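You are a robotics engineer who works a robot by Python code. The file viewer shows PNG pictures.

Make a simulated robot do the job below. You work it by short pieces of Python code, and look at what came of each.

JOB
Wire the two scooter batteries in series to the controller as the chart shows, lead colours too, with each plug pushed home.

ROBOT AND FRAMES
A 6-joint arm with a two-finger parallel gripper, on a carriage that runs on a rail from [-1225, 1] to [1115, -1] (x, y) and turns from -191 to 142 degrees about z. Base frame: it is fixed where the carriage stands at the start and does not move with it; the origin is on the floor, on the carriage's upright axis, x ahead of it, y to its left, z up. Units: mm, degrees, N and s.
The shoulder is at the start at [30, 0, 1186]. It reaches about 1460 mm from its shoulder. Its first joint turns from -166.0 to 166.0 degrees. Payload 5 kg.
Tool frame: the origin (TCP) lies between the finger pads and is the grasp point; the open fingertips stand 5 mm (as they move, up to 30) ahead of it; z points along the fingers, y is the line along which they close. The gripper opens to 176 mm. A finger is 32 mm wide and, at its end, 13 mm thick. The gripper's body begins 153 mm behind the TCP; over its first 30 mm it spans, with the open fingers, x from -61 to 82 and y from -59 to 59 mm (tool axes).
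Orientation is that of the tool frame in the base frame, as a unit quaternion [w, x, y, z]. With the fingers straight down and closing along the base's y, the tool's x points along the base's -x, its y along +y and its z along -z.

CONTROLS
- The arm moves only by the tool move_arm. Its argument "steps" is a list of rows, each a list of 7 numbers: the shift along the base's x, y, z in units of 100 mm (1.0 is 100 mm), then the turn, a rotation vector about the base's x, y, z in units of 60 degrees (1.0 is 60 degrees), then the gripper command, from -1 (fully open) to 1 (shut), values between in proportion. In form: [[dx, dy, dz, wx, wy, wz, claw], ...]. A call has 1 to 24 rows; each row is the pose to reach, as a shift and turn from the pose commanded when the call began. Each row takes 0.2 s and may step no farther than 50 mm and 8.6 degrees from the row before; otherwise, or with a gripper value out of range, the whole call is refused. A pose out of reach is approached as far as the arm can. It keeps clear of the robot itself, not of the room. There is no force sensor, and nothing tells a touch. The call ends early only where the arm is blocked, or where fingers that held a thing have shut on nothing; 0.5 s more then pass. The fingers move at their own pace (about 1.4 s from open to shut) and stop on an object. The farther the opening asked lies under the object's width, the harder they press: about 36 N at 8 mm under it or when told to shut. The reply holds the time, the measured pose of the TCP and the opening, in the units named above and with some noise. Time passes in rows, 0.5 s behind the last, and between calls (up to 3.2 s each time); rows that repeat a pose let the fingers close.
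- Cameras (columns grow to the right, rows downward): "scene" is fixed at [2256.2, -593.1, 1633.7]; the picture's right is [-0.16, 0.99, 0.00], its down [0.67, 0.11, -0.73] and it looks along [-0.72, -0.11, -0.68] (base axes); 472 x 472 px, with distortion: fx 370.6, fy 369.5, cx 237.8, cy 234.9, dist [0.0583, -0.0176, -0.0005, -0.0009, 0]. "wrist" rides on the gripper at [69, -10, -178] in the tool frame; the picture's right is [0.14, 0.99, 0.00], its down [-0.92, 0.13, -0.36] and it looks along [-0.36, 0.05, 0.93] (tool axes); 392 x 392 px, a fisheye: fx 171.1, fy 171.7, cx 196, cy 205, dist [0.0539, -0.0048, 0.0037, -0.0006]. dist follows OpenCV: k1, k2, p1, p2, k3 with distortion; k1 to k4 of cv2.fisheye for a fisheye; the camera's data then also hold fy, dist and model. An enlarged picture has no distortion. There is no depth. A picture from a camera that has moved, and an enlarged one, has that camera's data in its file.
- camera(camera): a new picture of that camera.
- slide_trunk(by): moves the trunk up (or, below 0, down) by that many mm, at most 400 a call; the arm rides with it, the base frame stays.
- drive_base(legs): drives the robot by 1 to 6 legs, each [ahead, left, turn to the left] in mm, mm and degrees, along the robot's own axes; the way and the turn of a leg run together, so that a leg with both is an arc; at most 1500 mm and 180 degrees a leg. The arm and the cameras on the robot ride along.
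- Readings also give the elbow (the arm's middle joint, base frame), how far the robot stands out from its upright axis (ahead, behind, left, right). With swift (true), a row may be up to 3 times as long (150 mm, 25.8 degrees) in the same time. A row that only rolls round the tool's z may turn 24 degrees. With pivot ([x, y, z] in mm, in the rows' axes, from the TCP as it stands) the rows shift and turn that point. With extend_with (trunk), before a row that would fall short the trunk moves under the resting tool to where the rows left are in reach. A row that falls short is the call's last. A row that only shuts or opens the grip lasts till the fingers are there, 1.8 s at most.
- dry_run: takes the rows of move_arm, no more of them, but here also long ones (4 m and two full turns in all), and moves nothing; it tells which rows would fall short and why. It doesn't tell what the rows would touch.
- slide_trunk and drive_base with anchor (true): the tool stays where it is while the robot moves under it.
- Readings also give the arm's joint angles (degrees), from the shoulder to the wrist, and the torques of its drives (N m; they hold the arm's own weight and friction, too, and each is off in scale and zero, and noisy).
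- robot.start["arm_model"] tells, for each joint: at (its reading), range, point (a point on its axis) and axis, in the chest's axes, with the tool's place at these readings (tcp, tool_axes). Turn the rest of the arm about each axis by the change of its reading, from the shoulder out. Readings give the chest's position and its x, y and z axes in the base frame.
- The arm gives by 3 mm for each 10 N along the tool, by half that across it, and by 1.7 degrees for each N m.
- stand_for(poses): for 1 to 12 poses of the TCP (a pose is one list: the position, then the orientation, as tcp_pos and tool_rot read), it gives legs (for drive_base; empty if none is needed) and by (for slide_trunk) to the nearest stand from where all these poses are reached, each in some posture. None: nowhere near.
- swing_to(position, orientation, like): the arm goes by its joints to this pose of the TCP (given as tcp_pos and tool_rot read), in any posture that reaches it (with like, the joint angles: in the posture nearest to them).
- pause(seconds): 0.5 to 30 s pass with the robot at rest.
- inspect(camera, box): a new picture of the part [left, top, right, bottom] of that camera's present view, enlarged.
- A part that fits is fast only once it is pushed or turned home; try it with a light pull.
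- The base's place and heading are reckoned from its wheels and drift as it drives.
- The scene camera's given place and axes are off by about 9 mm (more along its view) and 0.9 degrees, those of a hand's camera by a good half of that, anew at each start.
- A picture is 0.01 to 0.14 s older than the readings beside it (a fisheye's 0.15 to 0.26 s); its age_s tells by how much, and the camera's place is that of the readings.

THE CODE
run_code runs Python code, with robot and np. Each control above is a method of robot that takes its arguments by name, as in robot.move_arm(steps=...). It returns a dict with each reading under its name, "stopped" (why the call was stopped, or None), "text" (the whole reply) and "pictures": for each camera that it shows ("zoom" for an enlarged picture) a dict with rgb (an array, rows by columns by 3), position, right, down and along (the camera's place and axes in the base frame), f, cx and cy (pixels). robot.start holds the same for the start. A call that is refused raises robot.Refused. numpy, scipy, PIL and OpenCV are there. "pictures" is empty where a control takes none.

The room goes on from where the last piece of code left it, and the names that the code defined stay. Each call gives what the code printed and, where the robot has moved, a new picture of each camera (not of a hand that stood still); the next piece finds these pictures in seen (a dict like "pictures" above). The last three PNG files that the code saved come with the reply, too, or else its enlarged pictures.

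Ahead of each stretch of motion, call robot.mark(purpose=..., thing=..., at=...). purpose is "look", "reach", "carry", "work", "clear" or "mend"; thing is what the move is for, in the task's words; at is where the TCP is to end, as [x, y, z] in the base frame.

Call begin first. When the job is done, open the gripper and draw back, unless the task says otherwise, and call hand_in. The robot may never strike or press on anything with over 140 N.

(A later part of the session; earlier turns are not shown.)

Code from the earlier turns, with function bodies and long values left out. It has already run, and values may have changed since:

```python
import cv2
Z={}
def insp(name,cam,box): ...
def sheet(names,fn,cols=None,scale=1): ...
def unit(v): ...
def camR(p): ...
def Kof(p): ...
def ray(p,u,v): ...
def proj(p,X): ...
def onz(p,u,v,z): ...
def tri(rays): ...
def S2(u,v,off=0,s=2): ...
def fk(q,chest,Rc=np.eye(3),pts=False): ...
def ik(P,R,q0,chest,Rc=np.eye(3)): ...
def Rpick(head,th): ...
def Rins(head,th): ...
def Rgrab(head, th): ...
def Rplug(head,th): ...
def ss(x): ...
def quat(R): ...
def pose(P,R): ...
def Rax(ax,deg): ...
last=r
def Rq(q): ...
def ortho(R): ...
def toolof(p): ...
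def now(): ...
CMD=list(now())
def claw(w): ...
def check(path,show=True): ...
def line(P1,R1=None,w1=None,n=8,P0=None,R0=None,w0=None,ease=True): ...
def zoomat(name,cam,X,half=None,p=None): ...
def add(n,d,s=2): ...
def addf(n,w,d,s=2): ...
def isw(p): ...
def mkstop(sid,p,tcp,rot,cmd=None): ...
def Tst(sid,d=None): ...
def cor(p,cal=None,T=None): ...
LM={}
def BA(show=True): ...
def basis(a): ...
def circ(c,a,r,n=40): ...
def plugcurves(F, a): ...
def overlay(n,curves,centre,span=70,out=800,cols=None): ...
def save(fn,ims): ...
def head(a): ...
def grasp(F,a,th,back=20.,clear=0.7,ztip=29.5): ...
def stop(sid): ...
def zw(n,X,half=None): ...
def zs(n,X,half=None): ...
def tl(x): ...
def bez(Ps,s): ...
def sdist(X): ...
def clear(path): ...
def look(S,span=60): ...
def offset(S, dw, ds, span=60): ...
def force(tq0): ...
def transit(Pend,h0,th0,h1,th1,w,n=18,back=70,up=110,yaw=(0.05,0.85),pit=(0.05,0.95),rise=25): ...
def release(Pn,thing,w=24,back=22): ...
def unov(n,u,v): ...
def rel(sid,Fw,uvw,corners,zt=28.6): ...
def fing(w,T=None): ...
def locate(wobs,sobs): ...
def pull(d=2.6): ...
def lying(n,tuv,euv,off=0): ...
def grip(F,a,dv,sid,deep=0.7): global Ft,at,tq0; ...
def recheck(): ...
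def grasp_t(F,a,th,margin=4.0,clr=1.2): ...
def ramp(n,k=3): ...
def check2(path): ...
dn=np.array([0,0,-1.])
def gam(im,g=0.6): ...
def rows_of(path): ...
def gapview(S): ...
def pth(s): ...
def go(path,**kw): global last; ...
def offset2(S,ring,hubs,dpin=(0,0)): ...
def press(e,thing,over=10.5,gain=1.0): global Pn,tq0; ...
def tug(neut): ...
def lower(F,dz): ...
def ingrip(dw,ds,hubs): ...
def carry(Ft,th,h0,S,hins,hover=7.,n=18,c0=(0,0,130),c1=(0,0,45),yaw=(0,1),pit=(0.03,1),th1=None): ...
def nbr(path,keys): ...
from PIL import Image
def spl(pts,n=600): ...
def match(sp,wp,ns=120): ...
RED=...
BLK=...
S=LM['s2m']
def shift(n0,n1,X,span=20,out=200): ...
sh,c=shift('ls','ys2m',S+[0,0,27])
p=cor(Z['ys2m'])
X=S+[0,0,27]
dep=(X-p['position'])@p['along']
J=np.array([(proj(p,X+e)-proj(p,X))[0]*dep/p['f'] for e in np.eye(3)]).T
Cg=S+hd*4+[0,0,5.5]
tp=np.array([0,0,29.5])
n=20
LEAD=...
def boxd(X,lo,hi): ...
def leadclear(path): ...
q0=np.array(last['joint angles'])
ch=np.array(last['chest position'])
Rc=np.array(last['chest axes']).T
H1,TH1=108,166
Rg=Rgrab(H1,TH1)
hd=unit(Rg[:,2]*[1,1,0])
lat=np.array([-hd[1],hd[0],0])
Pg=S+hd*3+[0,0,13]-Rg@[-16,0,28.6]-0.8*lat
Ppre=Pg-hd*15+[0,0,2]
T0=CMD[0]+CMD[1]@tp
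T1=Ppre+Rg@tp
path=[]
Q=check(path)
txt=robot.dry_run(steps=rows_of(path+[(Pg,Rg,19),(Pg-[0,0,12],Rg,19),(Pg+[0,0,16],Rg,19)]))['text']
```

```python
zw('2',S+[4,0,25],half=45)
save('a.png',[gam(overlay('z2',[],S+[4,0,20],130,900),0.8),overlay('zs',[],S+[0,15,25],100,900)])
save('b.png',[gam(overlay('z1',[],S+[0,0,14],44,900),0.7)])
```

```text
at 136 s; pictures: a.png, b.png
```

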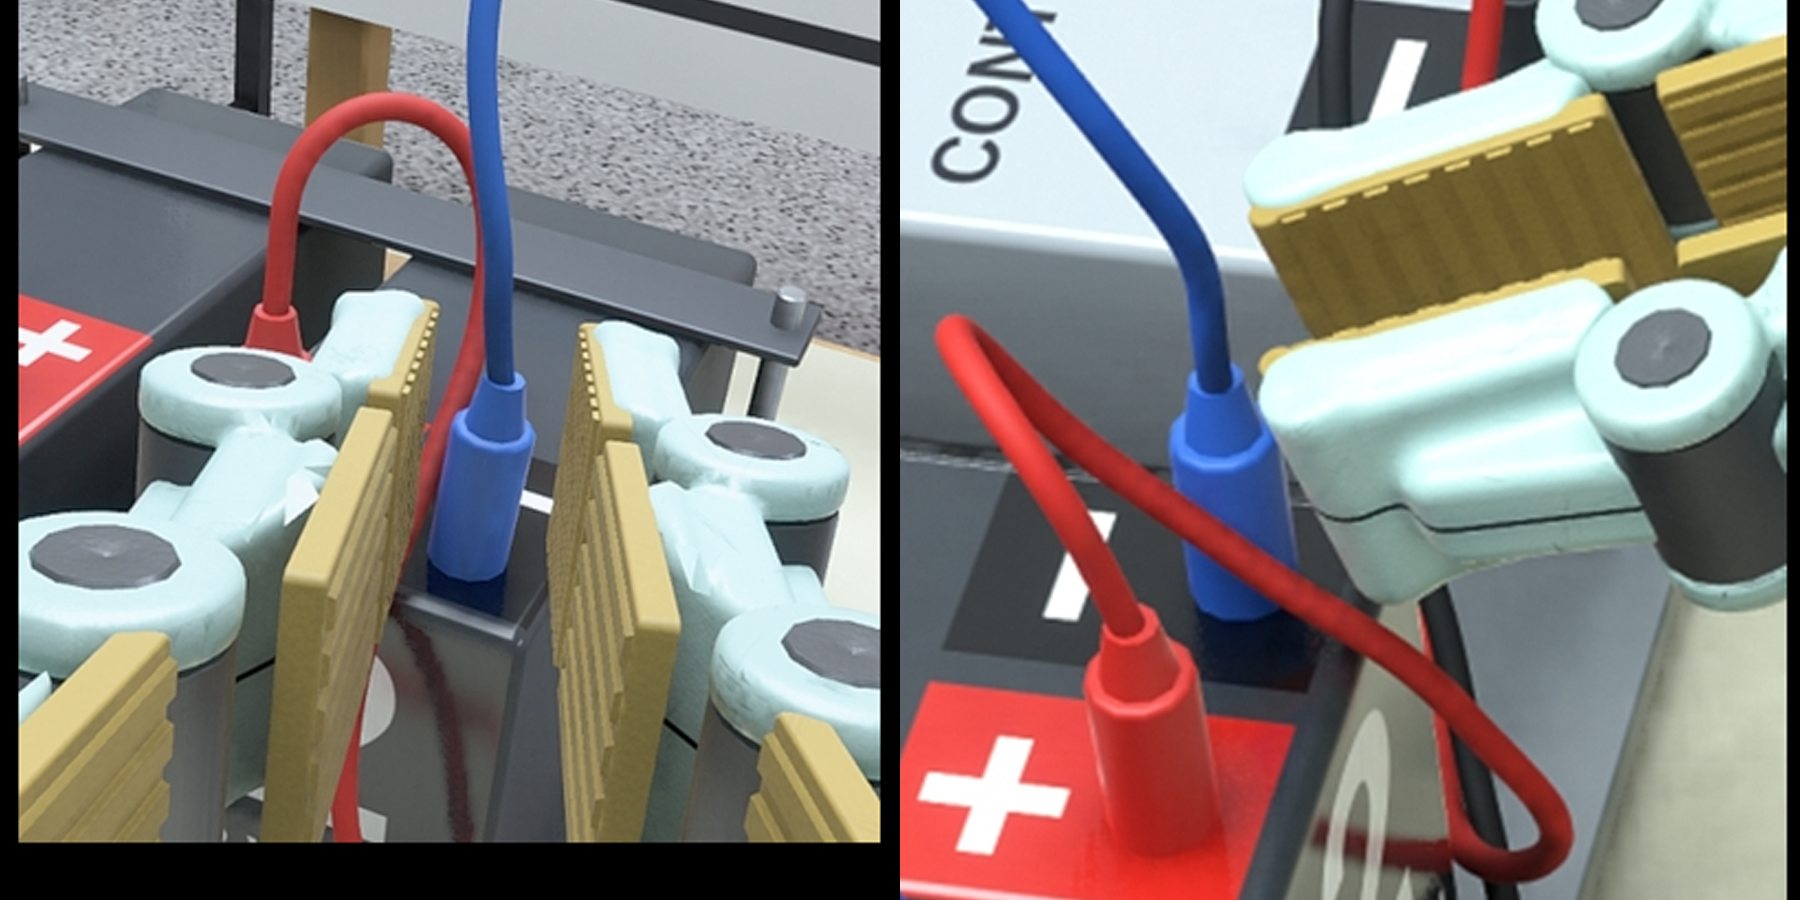

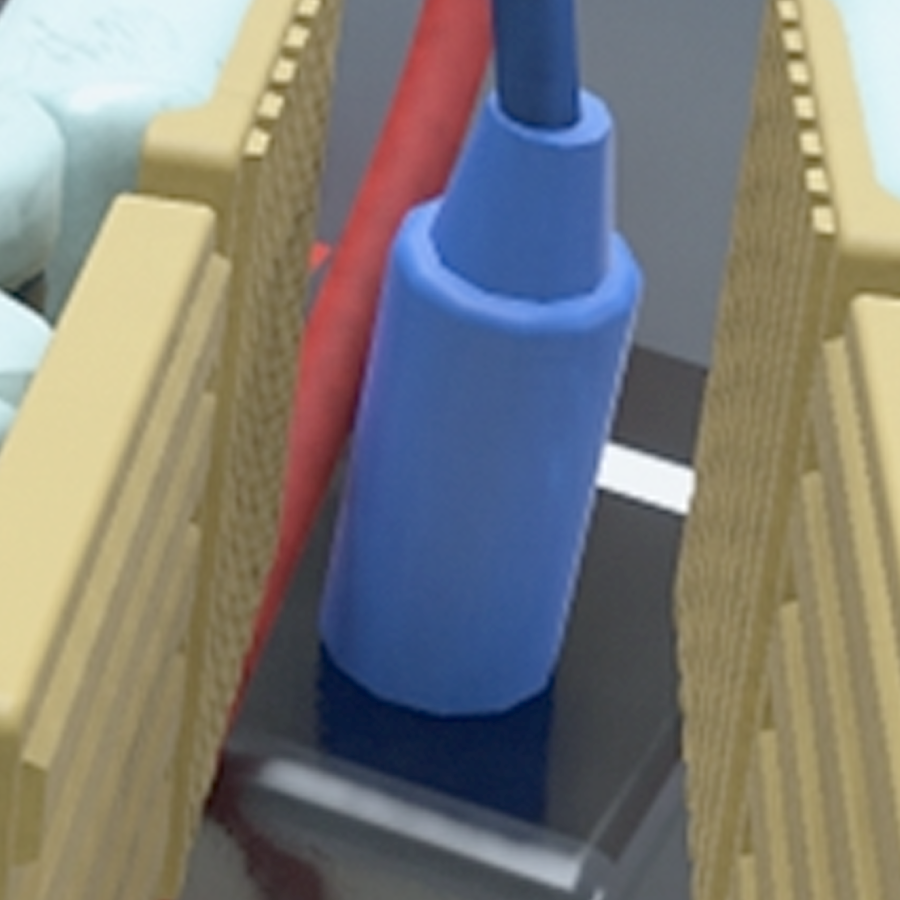

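```python
e=locate([('z1',S+[-0.2,0,0.35],(436.5,660))]*2+[('z2',LM['s2p']+[0,0,32],(276,313))],[('zs',np.array([15.6,9.4,29.2]),(351,222))])
def match2(ns_,sp,nw,wp,ns=60):
    ps,pw=cor(Z[ns_]),cor(Z[nw])
    ra=[ray(ps,*unov(ns_,*a)) for a in spl(sp,ns)];rb=[ray(pw,*unov(nw,*b)) for b in spl(wp,800)]
    da=np.array([r[1] for r in ra]);db=np.array([r[1] for r in rb]);b0=rb[0][0]-ra[0][0]
    n=np.cross(da[:,None],db[None]);C=np.abs(n@b0)/np.linalg.norm(n,axis=2)
    return np.array([np.r_[tri([ra[i],rb[C[i].argmin()]])[0],C[i].min()] for i in range(ns)])
RD=match2('zs',[(100,378),(140,425),(200,468),(280,519),(380,585),(480,655),(560,712),(630,790),(655,830)],'z2',[(468,160),(485,220),(487,270),(478,340),(462,390),(440,450),(424,500),(400,560),(385,600),(362,670),(347,760),(346,835)],30)
for X in RD: d=X[:3]-S;print(X,'along %.1f lat %.1f h %.1f'%(d@hd,d@lat,d[2]))
P,R=Tst('z');d=P+R@[-16,0,29.5]-S;print('low corner along',d@hd,'lat',d@lat,'h',d[2])
```

```text
d [-0.3  2.6  0.8 -0.   0.   0. ] vs cmd [-1.5  2.   1. ] res 1.7
[1652.4 -848.8  941.     0. ] along 22.2 lat 3.0 h 41.6
[1651.6 -848.   936.9    0. ] along 21.2 lat 2.5 h 37.5
[1651.  -846.7  933.5    0. ] along 19.7 lat 2.3 h 34.1
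[1650.5 -845.   930.6    0. ] along 18.0 lat 2.4 h 31.1
[1650.2 -843.2  928.2    0.1] along 16.2 lat 2.6 h 28.7
[1650.  -841.1  925.9    0. ] along 14.2 lat 3.1 h 26.5
[1649.9 -839.   924.     0. ] along 12.1 lat 3.6 h 24.5
[1649.8 -836.8  922.     0. ] along 10.0 lat 4.2 h 22.5
[1649.7 -834.7  920.1    0. ] along 7.9 lat 4.9 h 20.6
[1649.7 -832.5  918.1    0. ] along 5.9 lat 5.5 h 18.7
[1649.6 -830.4  916.1    0. ] along 3.8 lat 6.0 h 16.7
[1649.4 -828.3  914.1    0.1] along 1.7 lat 6.5 h 14.6
[1649.2 -826.1  911.9    0. ] along -0.3 lat 7.0 h 12.5
[1649.1 -824.   909.8    0. ] along -2.4 lat 7.6 h 10.4
[1649.2 -821.8  907.8    0. ] along -4.5 lat 8.3 h 8.4
[1649.2 -819.7  905.9    0. ] along -6.5 lat 9.0 h 6.4
[1649.3 -817.5  903.8    0. ] along -8.5 lat 9.7 h 4.4
[1649.3 -815.4  901.8    0. ] along -10.5 lat 10.3 h 2.3
[1649.2 -813.3  899.6    0. ] along -12.6 lat 11.0 h 0.2
[1649.1 -811.1  897.5    0. ] along -14.7 lat 11.6 h -2.0
[1649.  -808.9  895.3    0. ] along -16.7 lat 12.1 h -4.1
[1648.9 -806.8  893.1    0. ] along -18.8 lat 12.6 h -6.3
[1648.6 -804.8  890.6    0. ] along -20.8 lat 13.0 h -8.8
[1648.2 -802.9  887.8    0. ] along -22.8 lat 13.2 h -11.7
[1647.7 -801.2  884.6    0. ] along -24.6 lat 13.3 h -14.9
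[1647.1 -799.6  880.9    0. ] along -26.2 lat 13.2 h -18.5
[1646.4 -798.3  877.     0. ] along -27.7 lat 13.0 h -22.4
[1645.6 -797.1  872.7    0. ] along -29.1 lat 12.5 h -26.8
[1645.  -796.2  868.8    0.7] along -30.1 lat 12.3 h -30.6
[1645.8 -795.6  867.5    3.4] along -30.4 lat 13.1 h -31.9
low corner along -13.484136532996667 lat -1.5201584411367215 h 15.821752164754912
at 136 s; pictures: none, as the robot has not moved
```

```python
Pg=CMD[0]+hd*18.3-0.4*lat+[0,0,1.2]
robot.mark(purpose='mend',thing='blue lead plug in battery 2 minus',at=Pg.tolist())
P0=CMD[0].copy()
go([(P0+(Pg-P0)*s+[0,0,z],Rg,w) for s,z,w in ((0.2,1.0,15.6),(0.5,2.0,15.6),(0.8,1.8,15.6),(1,0,15.6))]);stop('0')
zw('1',S+[0,0,18],half=30);zs('s',S+[0,0,15],half=24)
save('a.png',[gam(overlay('01',plugcurves(S,dn)[:2],S+[0,0,18],60,900),0.8),overlay('0s',plugcurves(S,dn)[:2]+fing(15.6),S+[0,10,25],80,900)])
```

```text
t 137.2 P [1636.7 -812.2  938.3] err [0.6 0.  0.2] rot err [-0.  -0.2 -0.1] w 15.5 q [108.9, 59.0, 0.0, 115.6, -159.7, 71.0, -1.8] tq [5.28, -70.44, 5.2, -20.55, 0.86, 2.49, -0.48]
at 137 s; pictures: scene, wrist, a.png
```

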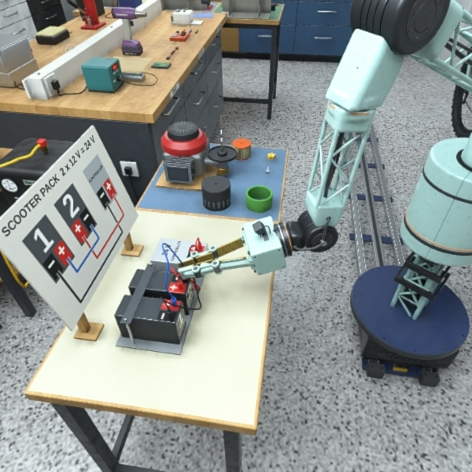

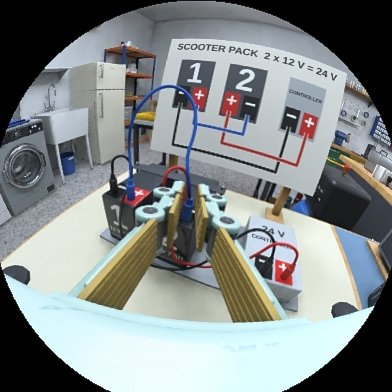

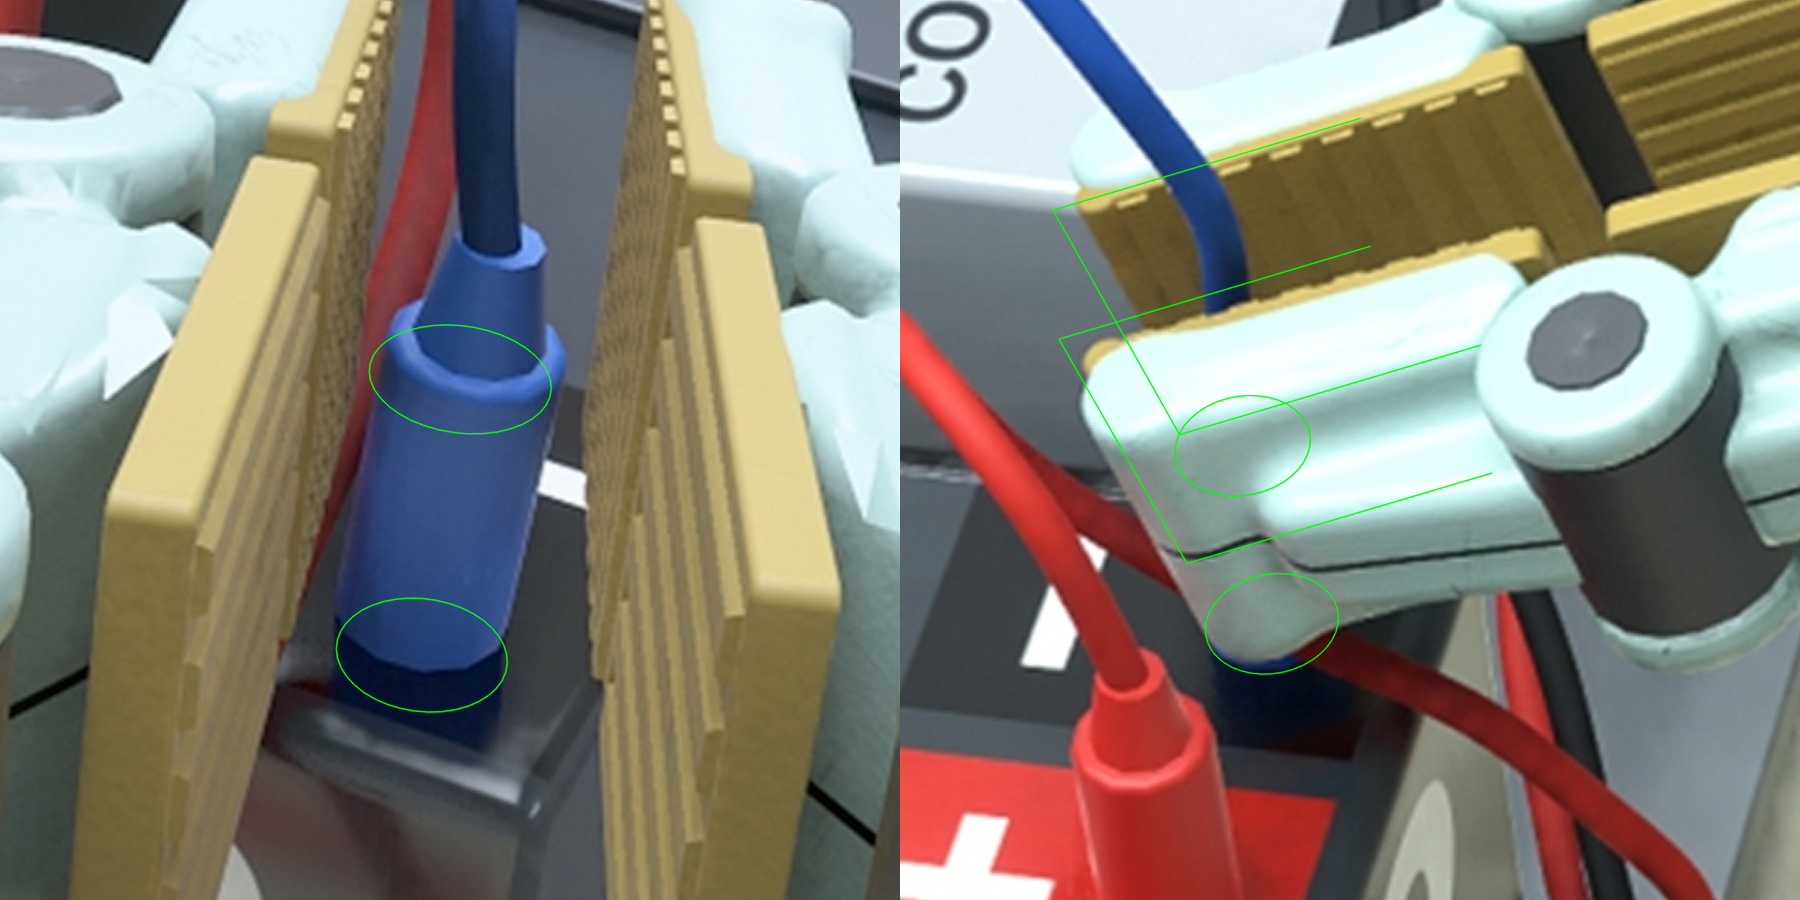

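```python
e=locate([('01',S+[-0.2,0,0.35],(421,620))]*2,[('0s',np.array([15.6,7.75,29.0]),(180,203))])
P,R=Tst('0');d=P+R@[-16,0,29.0]-S;print('low corner along',d@hd,'lat',d@lat,'h',d[2])
RD=match2('0s',[(140,480),(190,520),(250,560),(340,607),(420,648),(520,690),(620,745),(720,815)],'01',[(445,50),(428,170),(400,270),(368,370),(342,450),(318,520),(296,590),(278,640)],16)
for X in RD: d=X[:3]-S;print(X,'along %.1f lat %.1f h %.1f'%(d@hd,d@lat,d[2]),'in tool',R.T@(X[:3]-P))
```

```text
d [-1.4  2.4 -0.3  0.  -0.  -0. ] vs cmd [-1.3  2.8  0.3] res 1.6
low corner along 3.6246085239729817 lat -1.5278137423372014 h 16.419969565169254
[1651.5 -844.4  925.9    0. ] along 17.7 lat 3.5 h 26.5 in tool [-2.9 -5.  40.3]
[1651.2 -841.8  922.3    0. ] along 15.1 lat 4.0 h 22.8 in tool [-7.  -5.6 38.6]
[1651.  -838.9  919.     0. ] along 12.4 lat 4.7 h 19.6 in tool [-10.9  -6.3  36.7]
[1650.8 -835.9  916.     0. ] along 9.4 lat 5.5 h 16.6 in tool [-14.5  -7.   34.6]
[1650.5 -832.6  913.3    0. ] along 6.2 lat 6.2 h 13.9 in tool [-17.9  -7.7  32.1]
[1650.1 -829.3  910.8    0. ] along 3.0 lat 6.9 h 11.4 in tool [-21.1  -8.4  29.6]
[1649.9 -826.   908.3    0. ] along -0.2 lat 7.6 h 8.8 in tool [-24.3  -9.1  27.1]
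[1649.5 -822.7  905.6    0. ] along -3.5 lat 8.3 h 6.2 in tool [-27.7  -9.8  24.6]
[1649.2 -819.3  903.3    0. ] along -6.9 lat 9.0 h 3.9 in tool [-30.7 -10.5  21.8]
[1649.2 -816.3  903.3    2.8] along -9.7 lat 10.0 h 3.8 in tool [-31.5 -11.5  19.1]
[1649.4 -813.6  903.6    6.3] along -12.2 lat 11.1 h 4.2 in tool [-31.7 -12.5  16.6]
[1649.7 -811.   903.8   10. ] along -14.6 lat 12.1 h 4.4 in tool [-32.1 -13.6  14.2]
[1650.1 -808.5  903.9   13.7] along -16.8 lat 13.3 h 4.4 in tool [-32.6 -14.8  12. ]
[1650.6 -806.1  903.8   17.6] along -19.0 lat 14.5 h 4.3 in tool [-33.2 -16.   10. ]
[1651.1 -803.8  903.6   21.4] along -21.0 lat 15.7 h 4.2 in tool [-33.9 -17.2   8.1]
[1651.7 -801.6  903.4   25.2] along -22.9 lat 16.9 h 4.0 in tool [-34.5 -18.4   6.2]
at 137 s; pictures: none, as the robot has not moved
```

```python
tq0=np.array(last['joint torques']);P0=CMD[0].copy();Pn=P0+1.4*lat+[0,0,-0.4]
robot.mark(purpose='mend',thing='blue lead plug in battery 2 minus',at=Pn.tolist())
go([(P0,Rg,0),(Pn+[0,0,-1],Rg,0),(Pn+[0,0,-4],Rg,0),(Pn+[0,0,-7],Rg,0),(Pn+[0,0,-9],Rg,0)]);stop('1');force(tq0)
zw('1',S+[0,0,18],half=30);zs('s',S+[0,0,15],half=24)
save('a.png',[gam(overlay('11',plugcurves(S,dn)[:2],S+[0,0,18],60,900),0.7),overlay('1s',plugcurves(S,dn)[:2],S+[0,10,25],80,900)])
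```

```text
t 138.9 P [1638.4 -810.4  936.5] err [0.9 1.5 7.9] rot err [-1.2 -0.7  0. ] w 11.7 q [108.8, 59.8, 0.0, 115.4, -159.8, 72.7, -1.5] tq [6.97, -48.09, 4.25, -7.53, 1.3, -3.25, -0.57]
force on plug [ 4.6 -9.8 14.4]
at 139 s; pictures: scene, wrist, a.png
```

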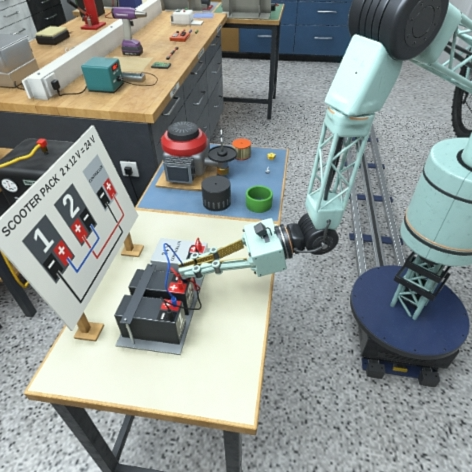

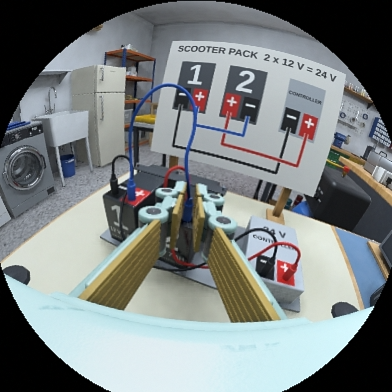

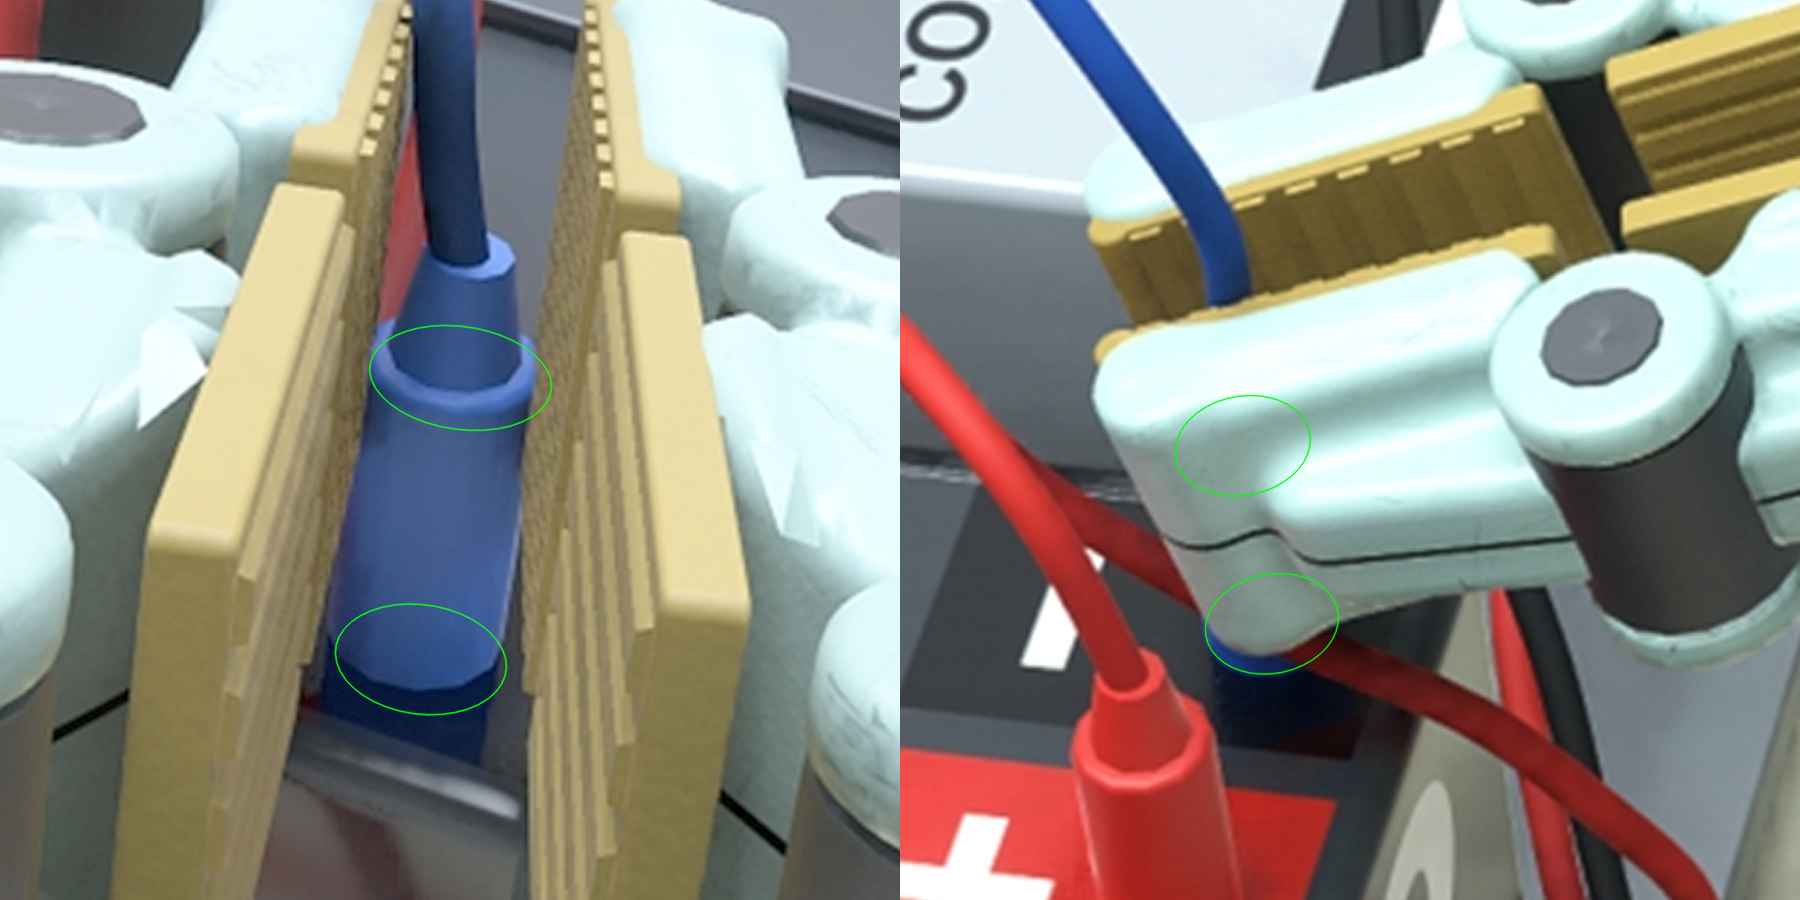

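```python
robot.mark(purpose='work',thing='blue lead plug in battery 2 minus',at=Pn.tolist())
go([(Pn+[0,0,z],Rg,0) for z in (-4.5,-0.3,1.1)]);stop('2');force(tq0)
zw('1',S+[0,0,18],half=30);zs('s',S+[0,0,15],half=24)
save('a.png',[gam(overlay('21',plugcurves(S,dn)[:2],S+[0,0,18],60,900),0.7),overlay('2s',plugcurves(S,dn)[:2],S+[0,10,25],80,900)])
save('b.png',[gam(overlay(n,plugcurves(S,dn)[:1],S,20,450),0.6) for n in ('ls','0s','1s','2s')])
```

```text
t 139.7 P [1637.6 -811.   936.9] err [ 0.1  0.8 -1.9] rot err [-0.1 -0.4  0. ] w 11.7 q [108.9, 59.1, 0.0, 115.6, -159.8, 71.3, -1.6] tq [4.8, -69.26, 4.59, -17.45, 1.49, 1.96, -0.59]
force on plug [ 3.5 -5.1 -0.3]
at 140 s; pictures: scene, wrist, a.png, b.png
```

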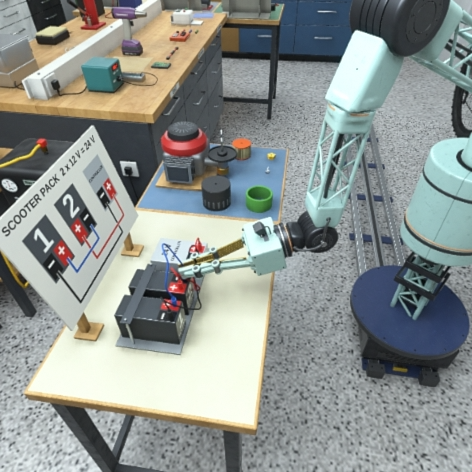

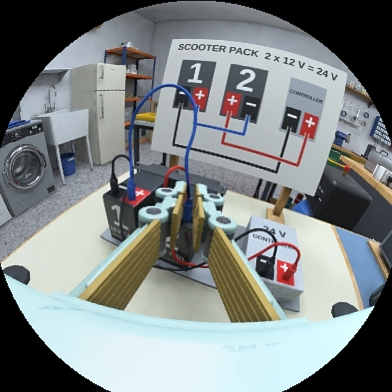

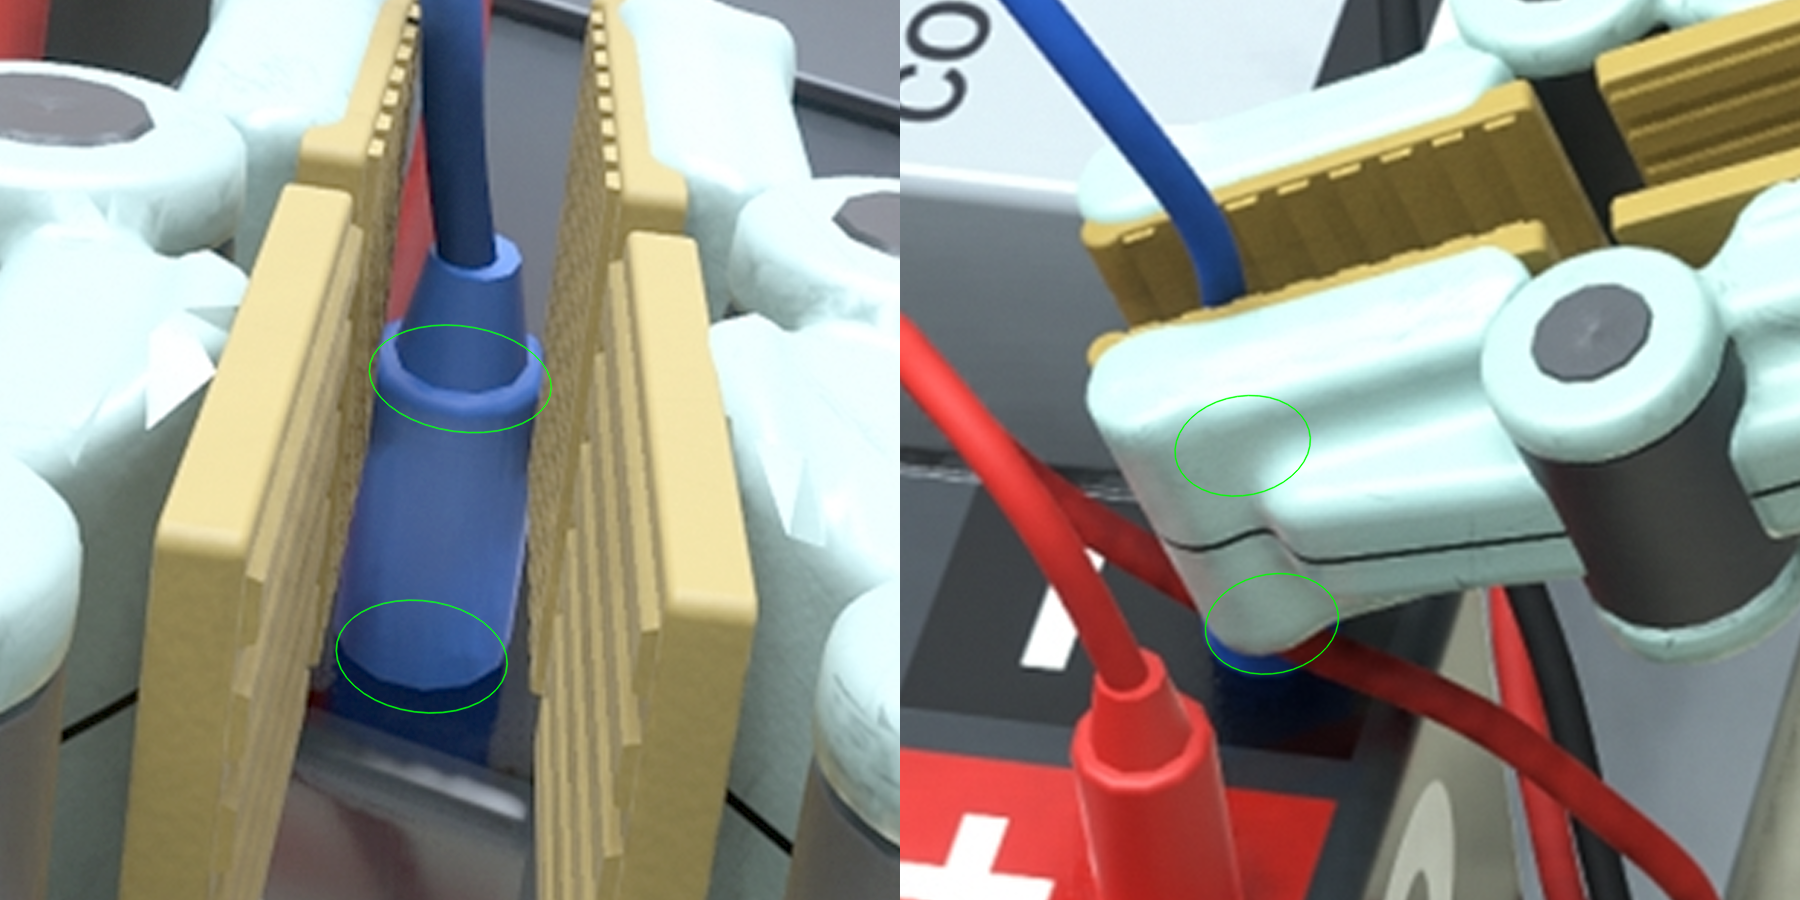

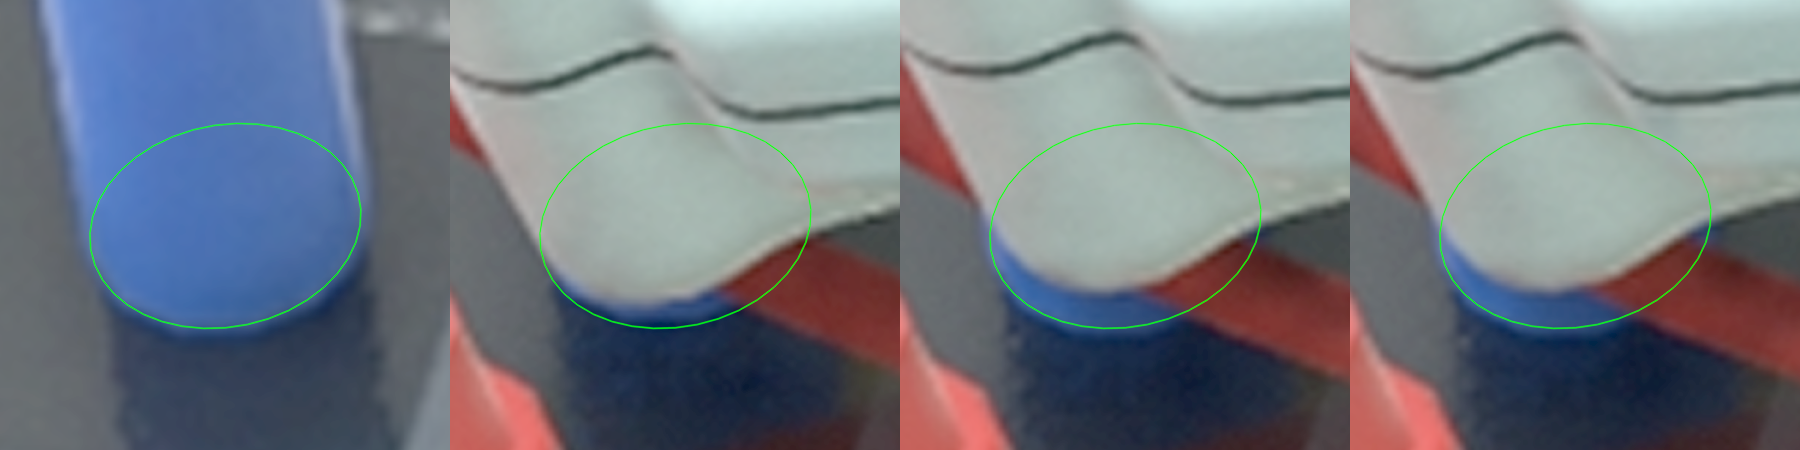

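```python
go([(Pn+[0,0,z],Rg,0) for z in (3.1,3.6,0.9)]);stop('3');force(tq0)
zw('1',S+[0,0,18],half=30);zs('s',S+[0,0,15],half=24)
save('a.png',[gam(overlay('31',plugcurves(S,dn)[:2],S+[0,0,18],60,900),0.7),overlay('3s',plugcurves(S,dn)[:2],S+[0,10,25],80,900)])
save('b.png',[gam(overlay(n,plugcurves(S,dn)[:1],S,20,450),0.6) for n in ('ls','1s','2s','3s')])
```

```text
t 140.5 P [1636.7 -811.9  937.7] err [-0.7 -0.1 -0.9] rot err [ 0.2 -0.1 -0.1] w 11.7 q [108.8, 59.0, 0.0, 115.5, -159.6, 70.7, -1.8] tq [4.85, -72.32, 5.62, -21.75, 1.1, 2.77, -0.72]
force on plug [ 0.3  1.1 -0.7]
at 141 s; pictures: scene, wrist, a.png, b.png
```

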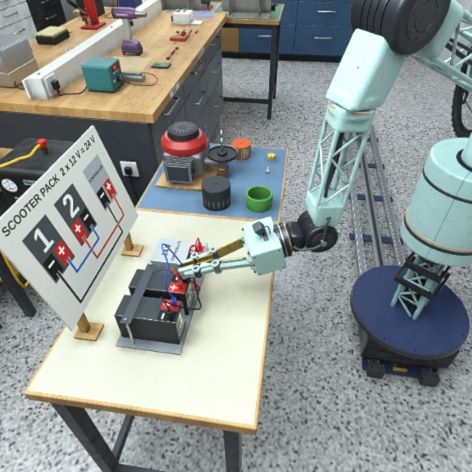

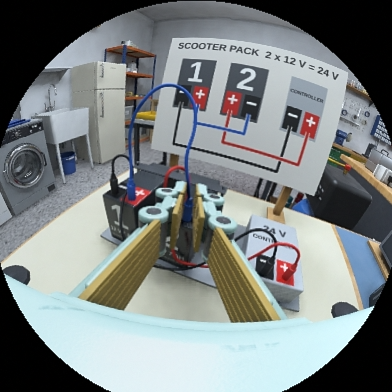

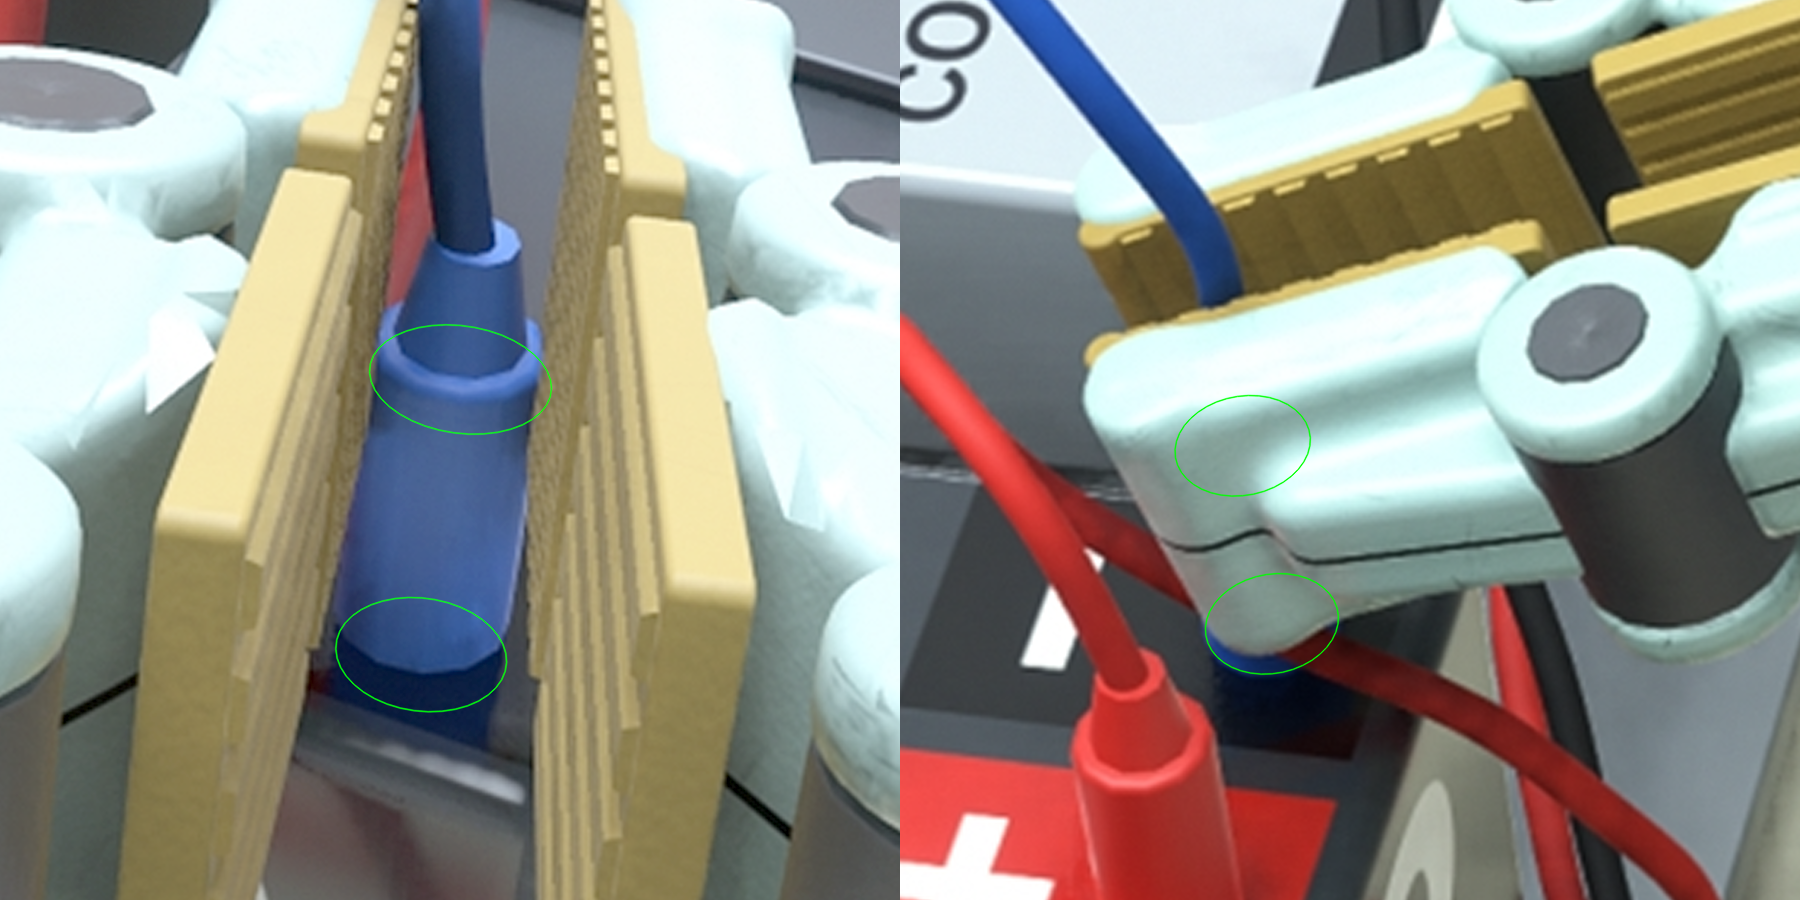

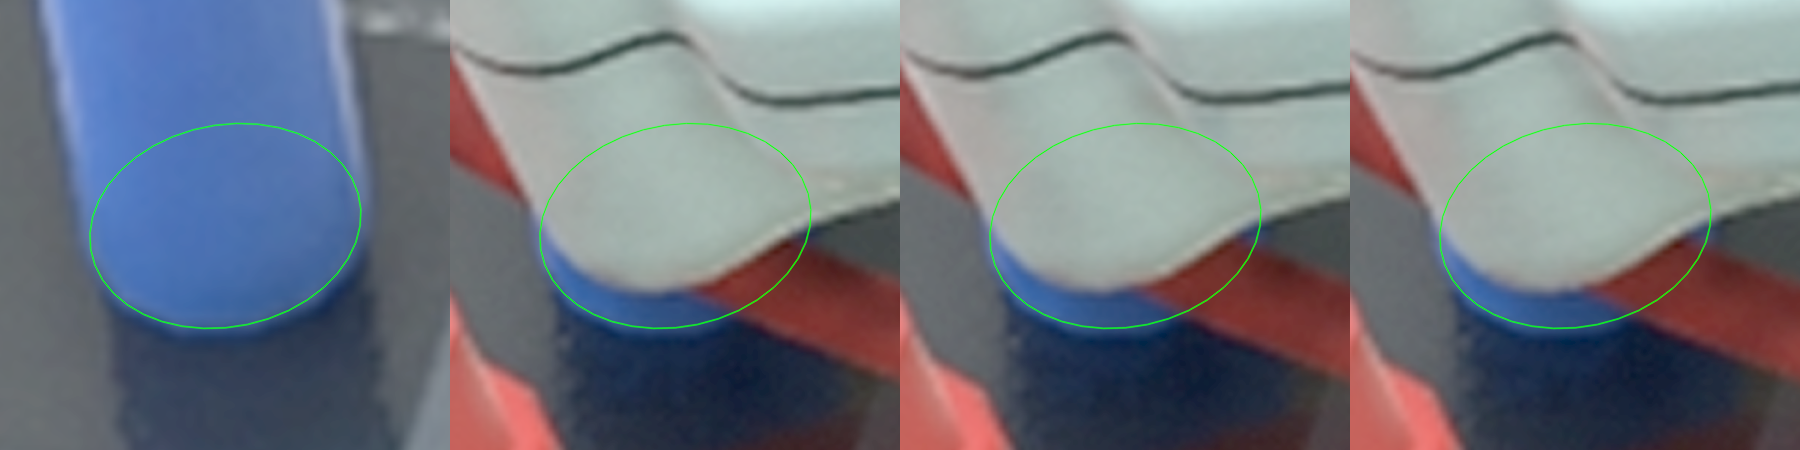

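```python
Pr=Pn+[0,0,-0.4];Pe=Pr-hd*135+[15,0,85]
path=[(Pr,Rg,0),(Pr,Rg,18)]
for s in ramp(10,3):
    P=bez([Pr,Pr-hd*60+[0,0,14],Pe+hd*25-[0,0,30],Pe],s);o=np.clip((s-0.25)/0.5,0,1)
    path.append((P,Rgrab(H1-6*np.clip((s-0.2)/0.8,0,1),TH1),18+158*o))
print(np.array([np.r_[P,w] for P,R,w in path]))
Q=check(path);clear(path);nbr(path,['s2p','s1p'])
txt=robot.dry_run(steps=rows_of(path))['text']
if 'fall short: row' not in txt:
    robot.mark(purpose='clear',thing='blue lead plug in battery 2 minus',at=Pe.tolist())
    go(path);stop('4')
    ims=[]
    for k in ('s1m','s1p','s2p','s2m','cm','cp'):
        n=zs(k,LM[k],24); ims.append(gam(overlay(n,plugcurves(LM[k],dn)[:2],LM[k]+[0,0,15],38,600),0.7))
    Image.fromarray(np.vstack([np.hstack(ims[:3]),np.hstack(ims[3:])])).save('a.png')
    zw('all',np.array([1630,-830,930.]),85);Image.fromarray(cv2.resize(Z['4all']['rgb'],(1000,1000),interpolation=cv2.INTER_CUBIC)).save('b.png')
```

```text
[[1637.4 -811.8  937.3    0. ]
 [1637.4 -811.8  937.3   18. ]
 [1635.2 -804.7  939.2   18. ]
 [1631.3 -790.9  943.7   18. ]
 [1626.5 -771.   952.3   18. ]
 [1622.9 -752.4  962.4   57.5]
 [1620.  -735.1  973.8   97. ]
 [1617.7 -719.5  985.9  136.5]
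 [1615.5 -705.5  998.3  176. ]
 [1613.3 -693.4 1010.6  176. ]
 [1611.6 -686.5 1018.5  176. ]
 [1610.7 -683.4 1022.3  176. ]]
rows 12 step 22.1 0.9 qmin [ 100.   50.    0.  116. -160.   71.   -2.    0.] qmax [ 109.   59.    0.  130. -145.   76.    0.    0.] dq [1. 1. 0. 3. 2. 1. 1. 0.] every row is in reach
clear fingers [ 15.  15.  17.  22.  36.  55.  75.  95. 114. 131. 142. 146.] body 116.0 wrist 163.0
to neighbour plugs [  7.   5.   4.  14.  33.  52.  74.  96. 110. 121. 127. 129.]
t 143.5 P [1610.1 -681.9 1020.9] err [-0.6  1.6 -1.4] rot err [ 0.2 -0.1  0.2] w 175.5 q [99.9, 49.5, 0.0, 130.3, -145.5, 75.7, 0.0] tq [2.68, -61.0, 5.61, -17.82, 0.98, 2.31, -0.59]
at 144 s; pictures: scene, wrist, a.png, b.png
```

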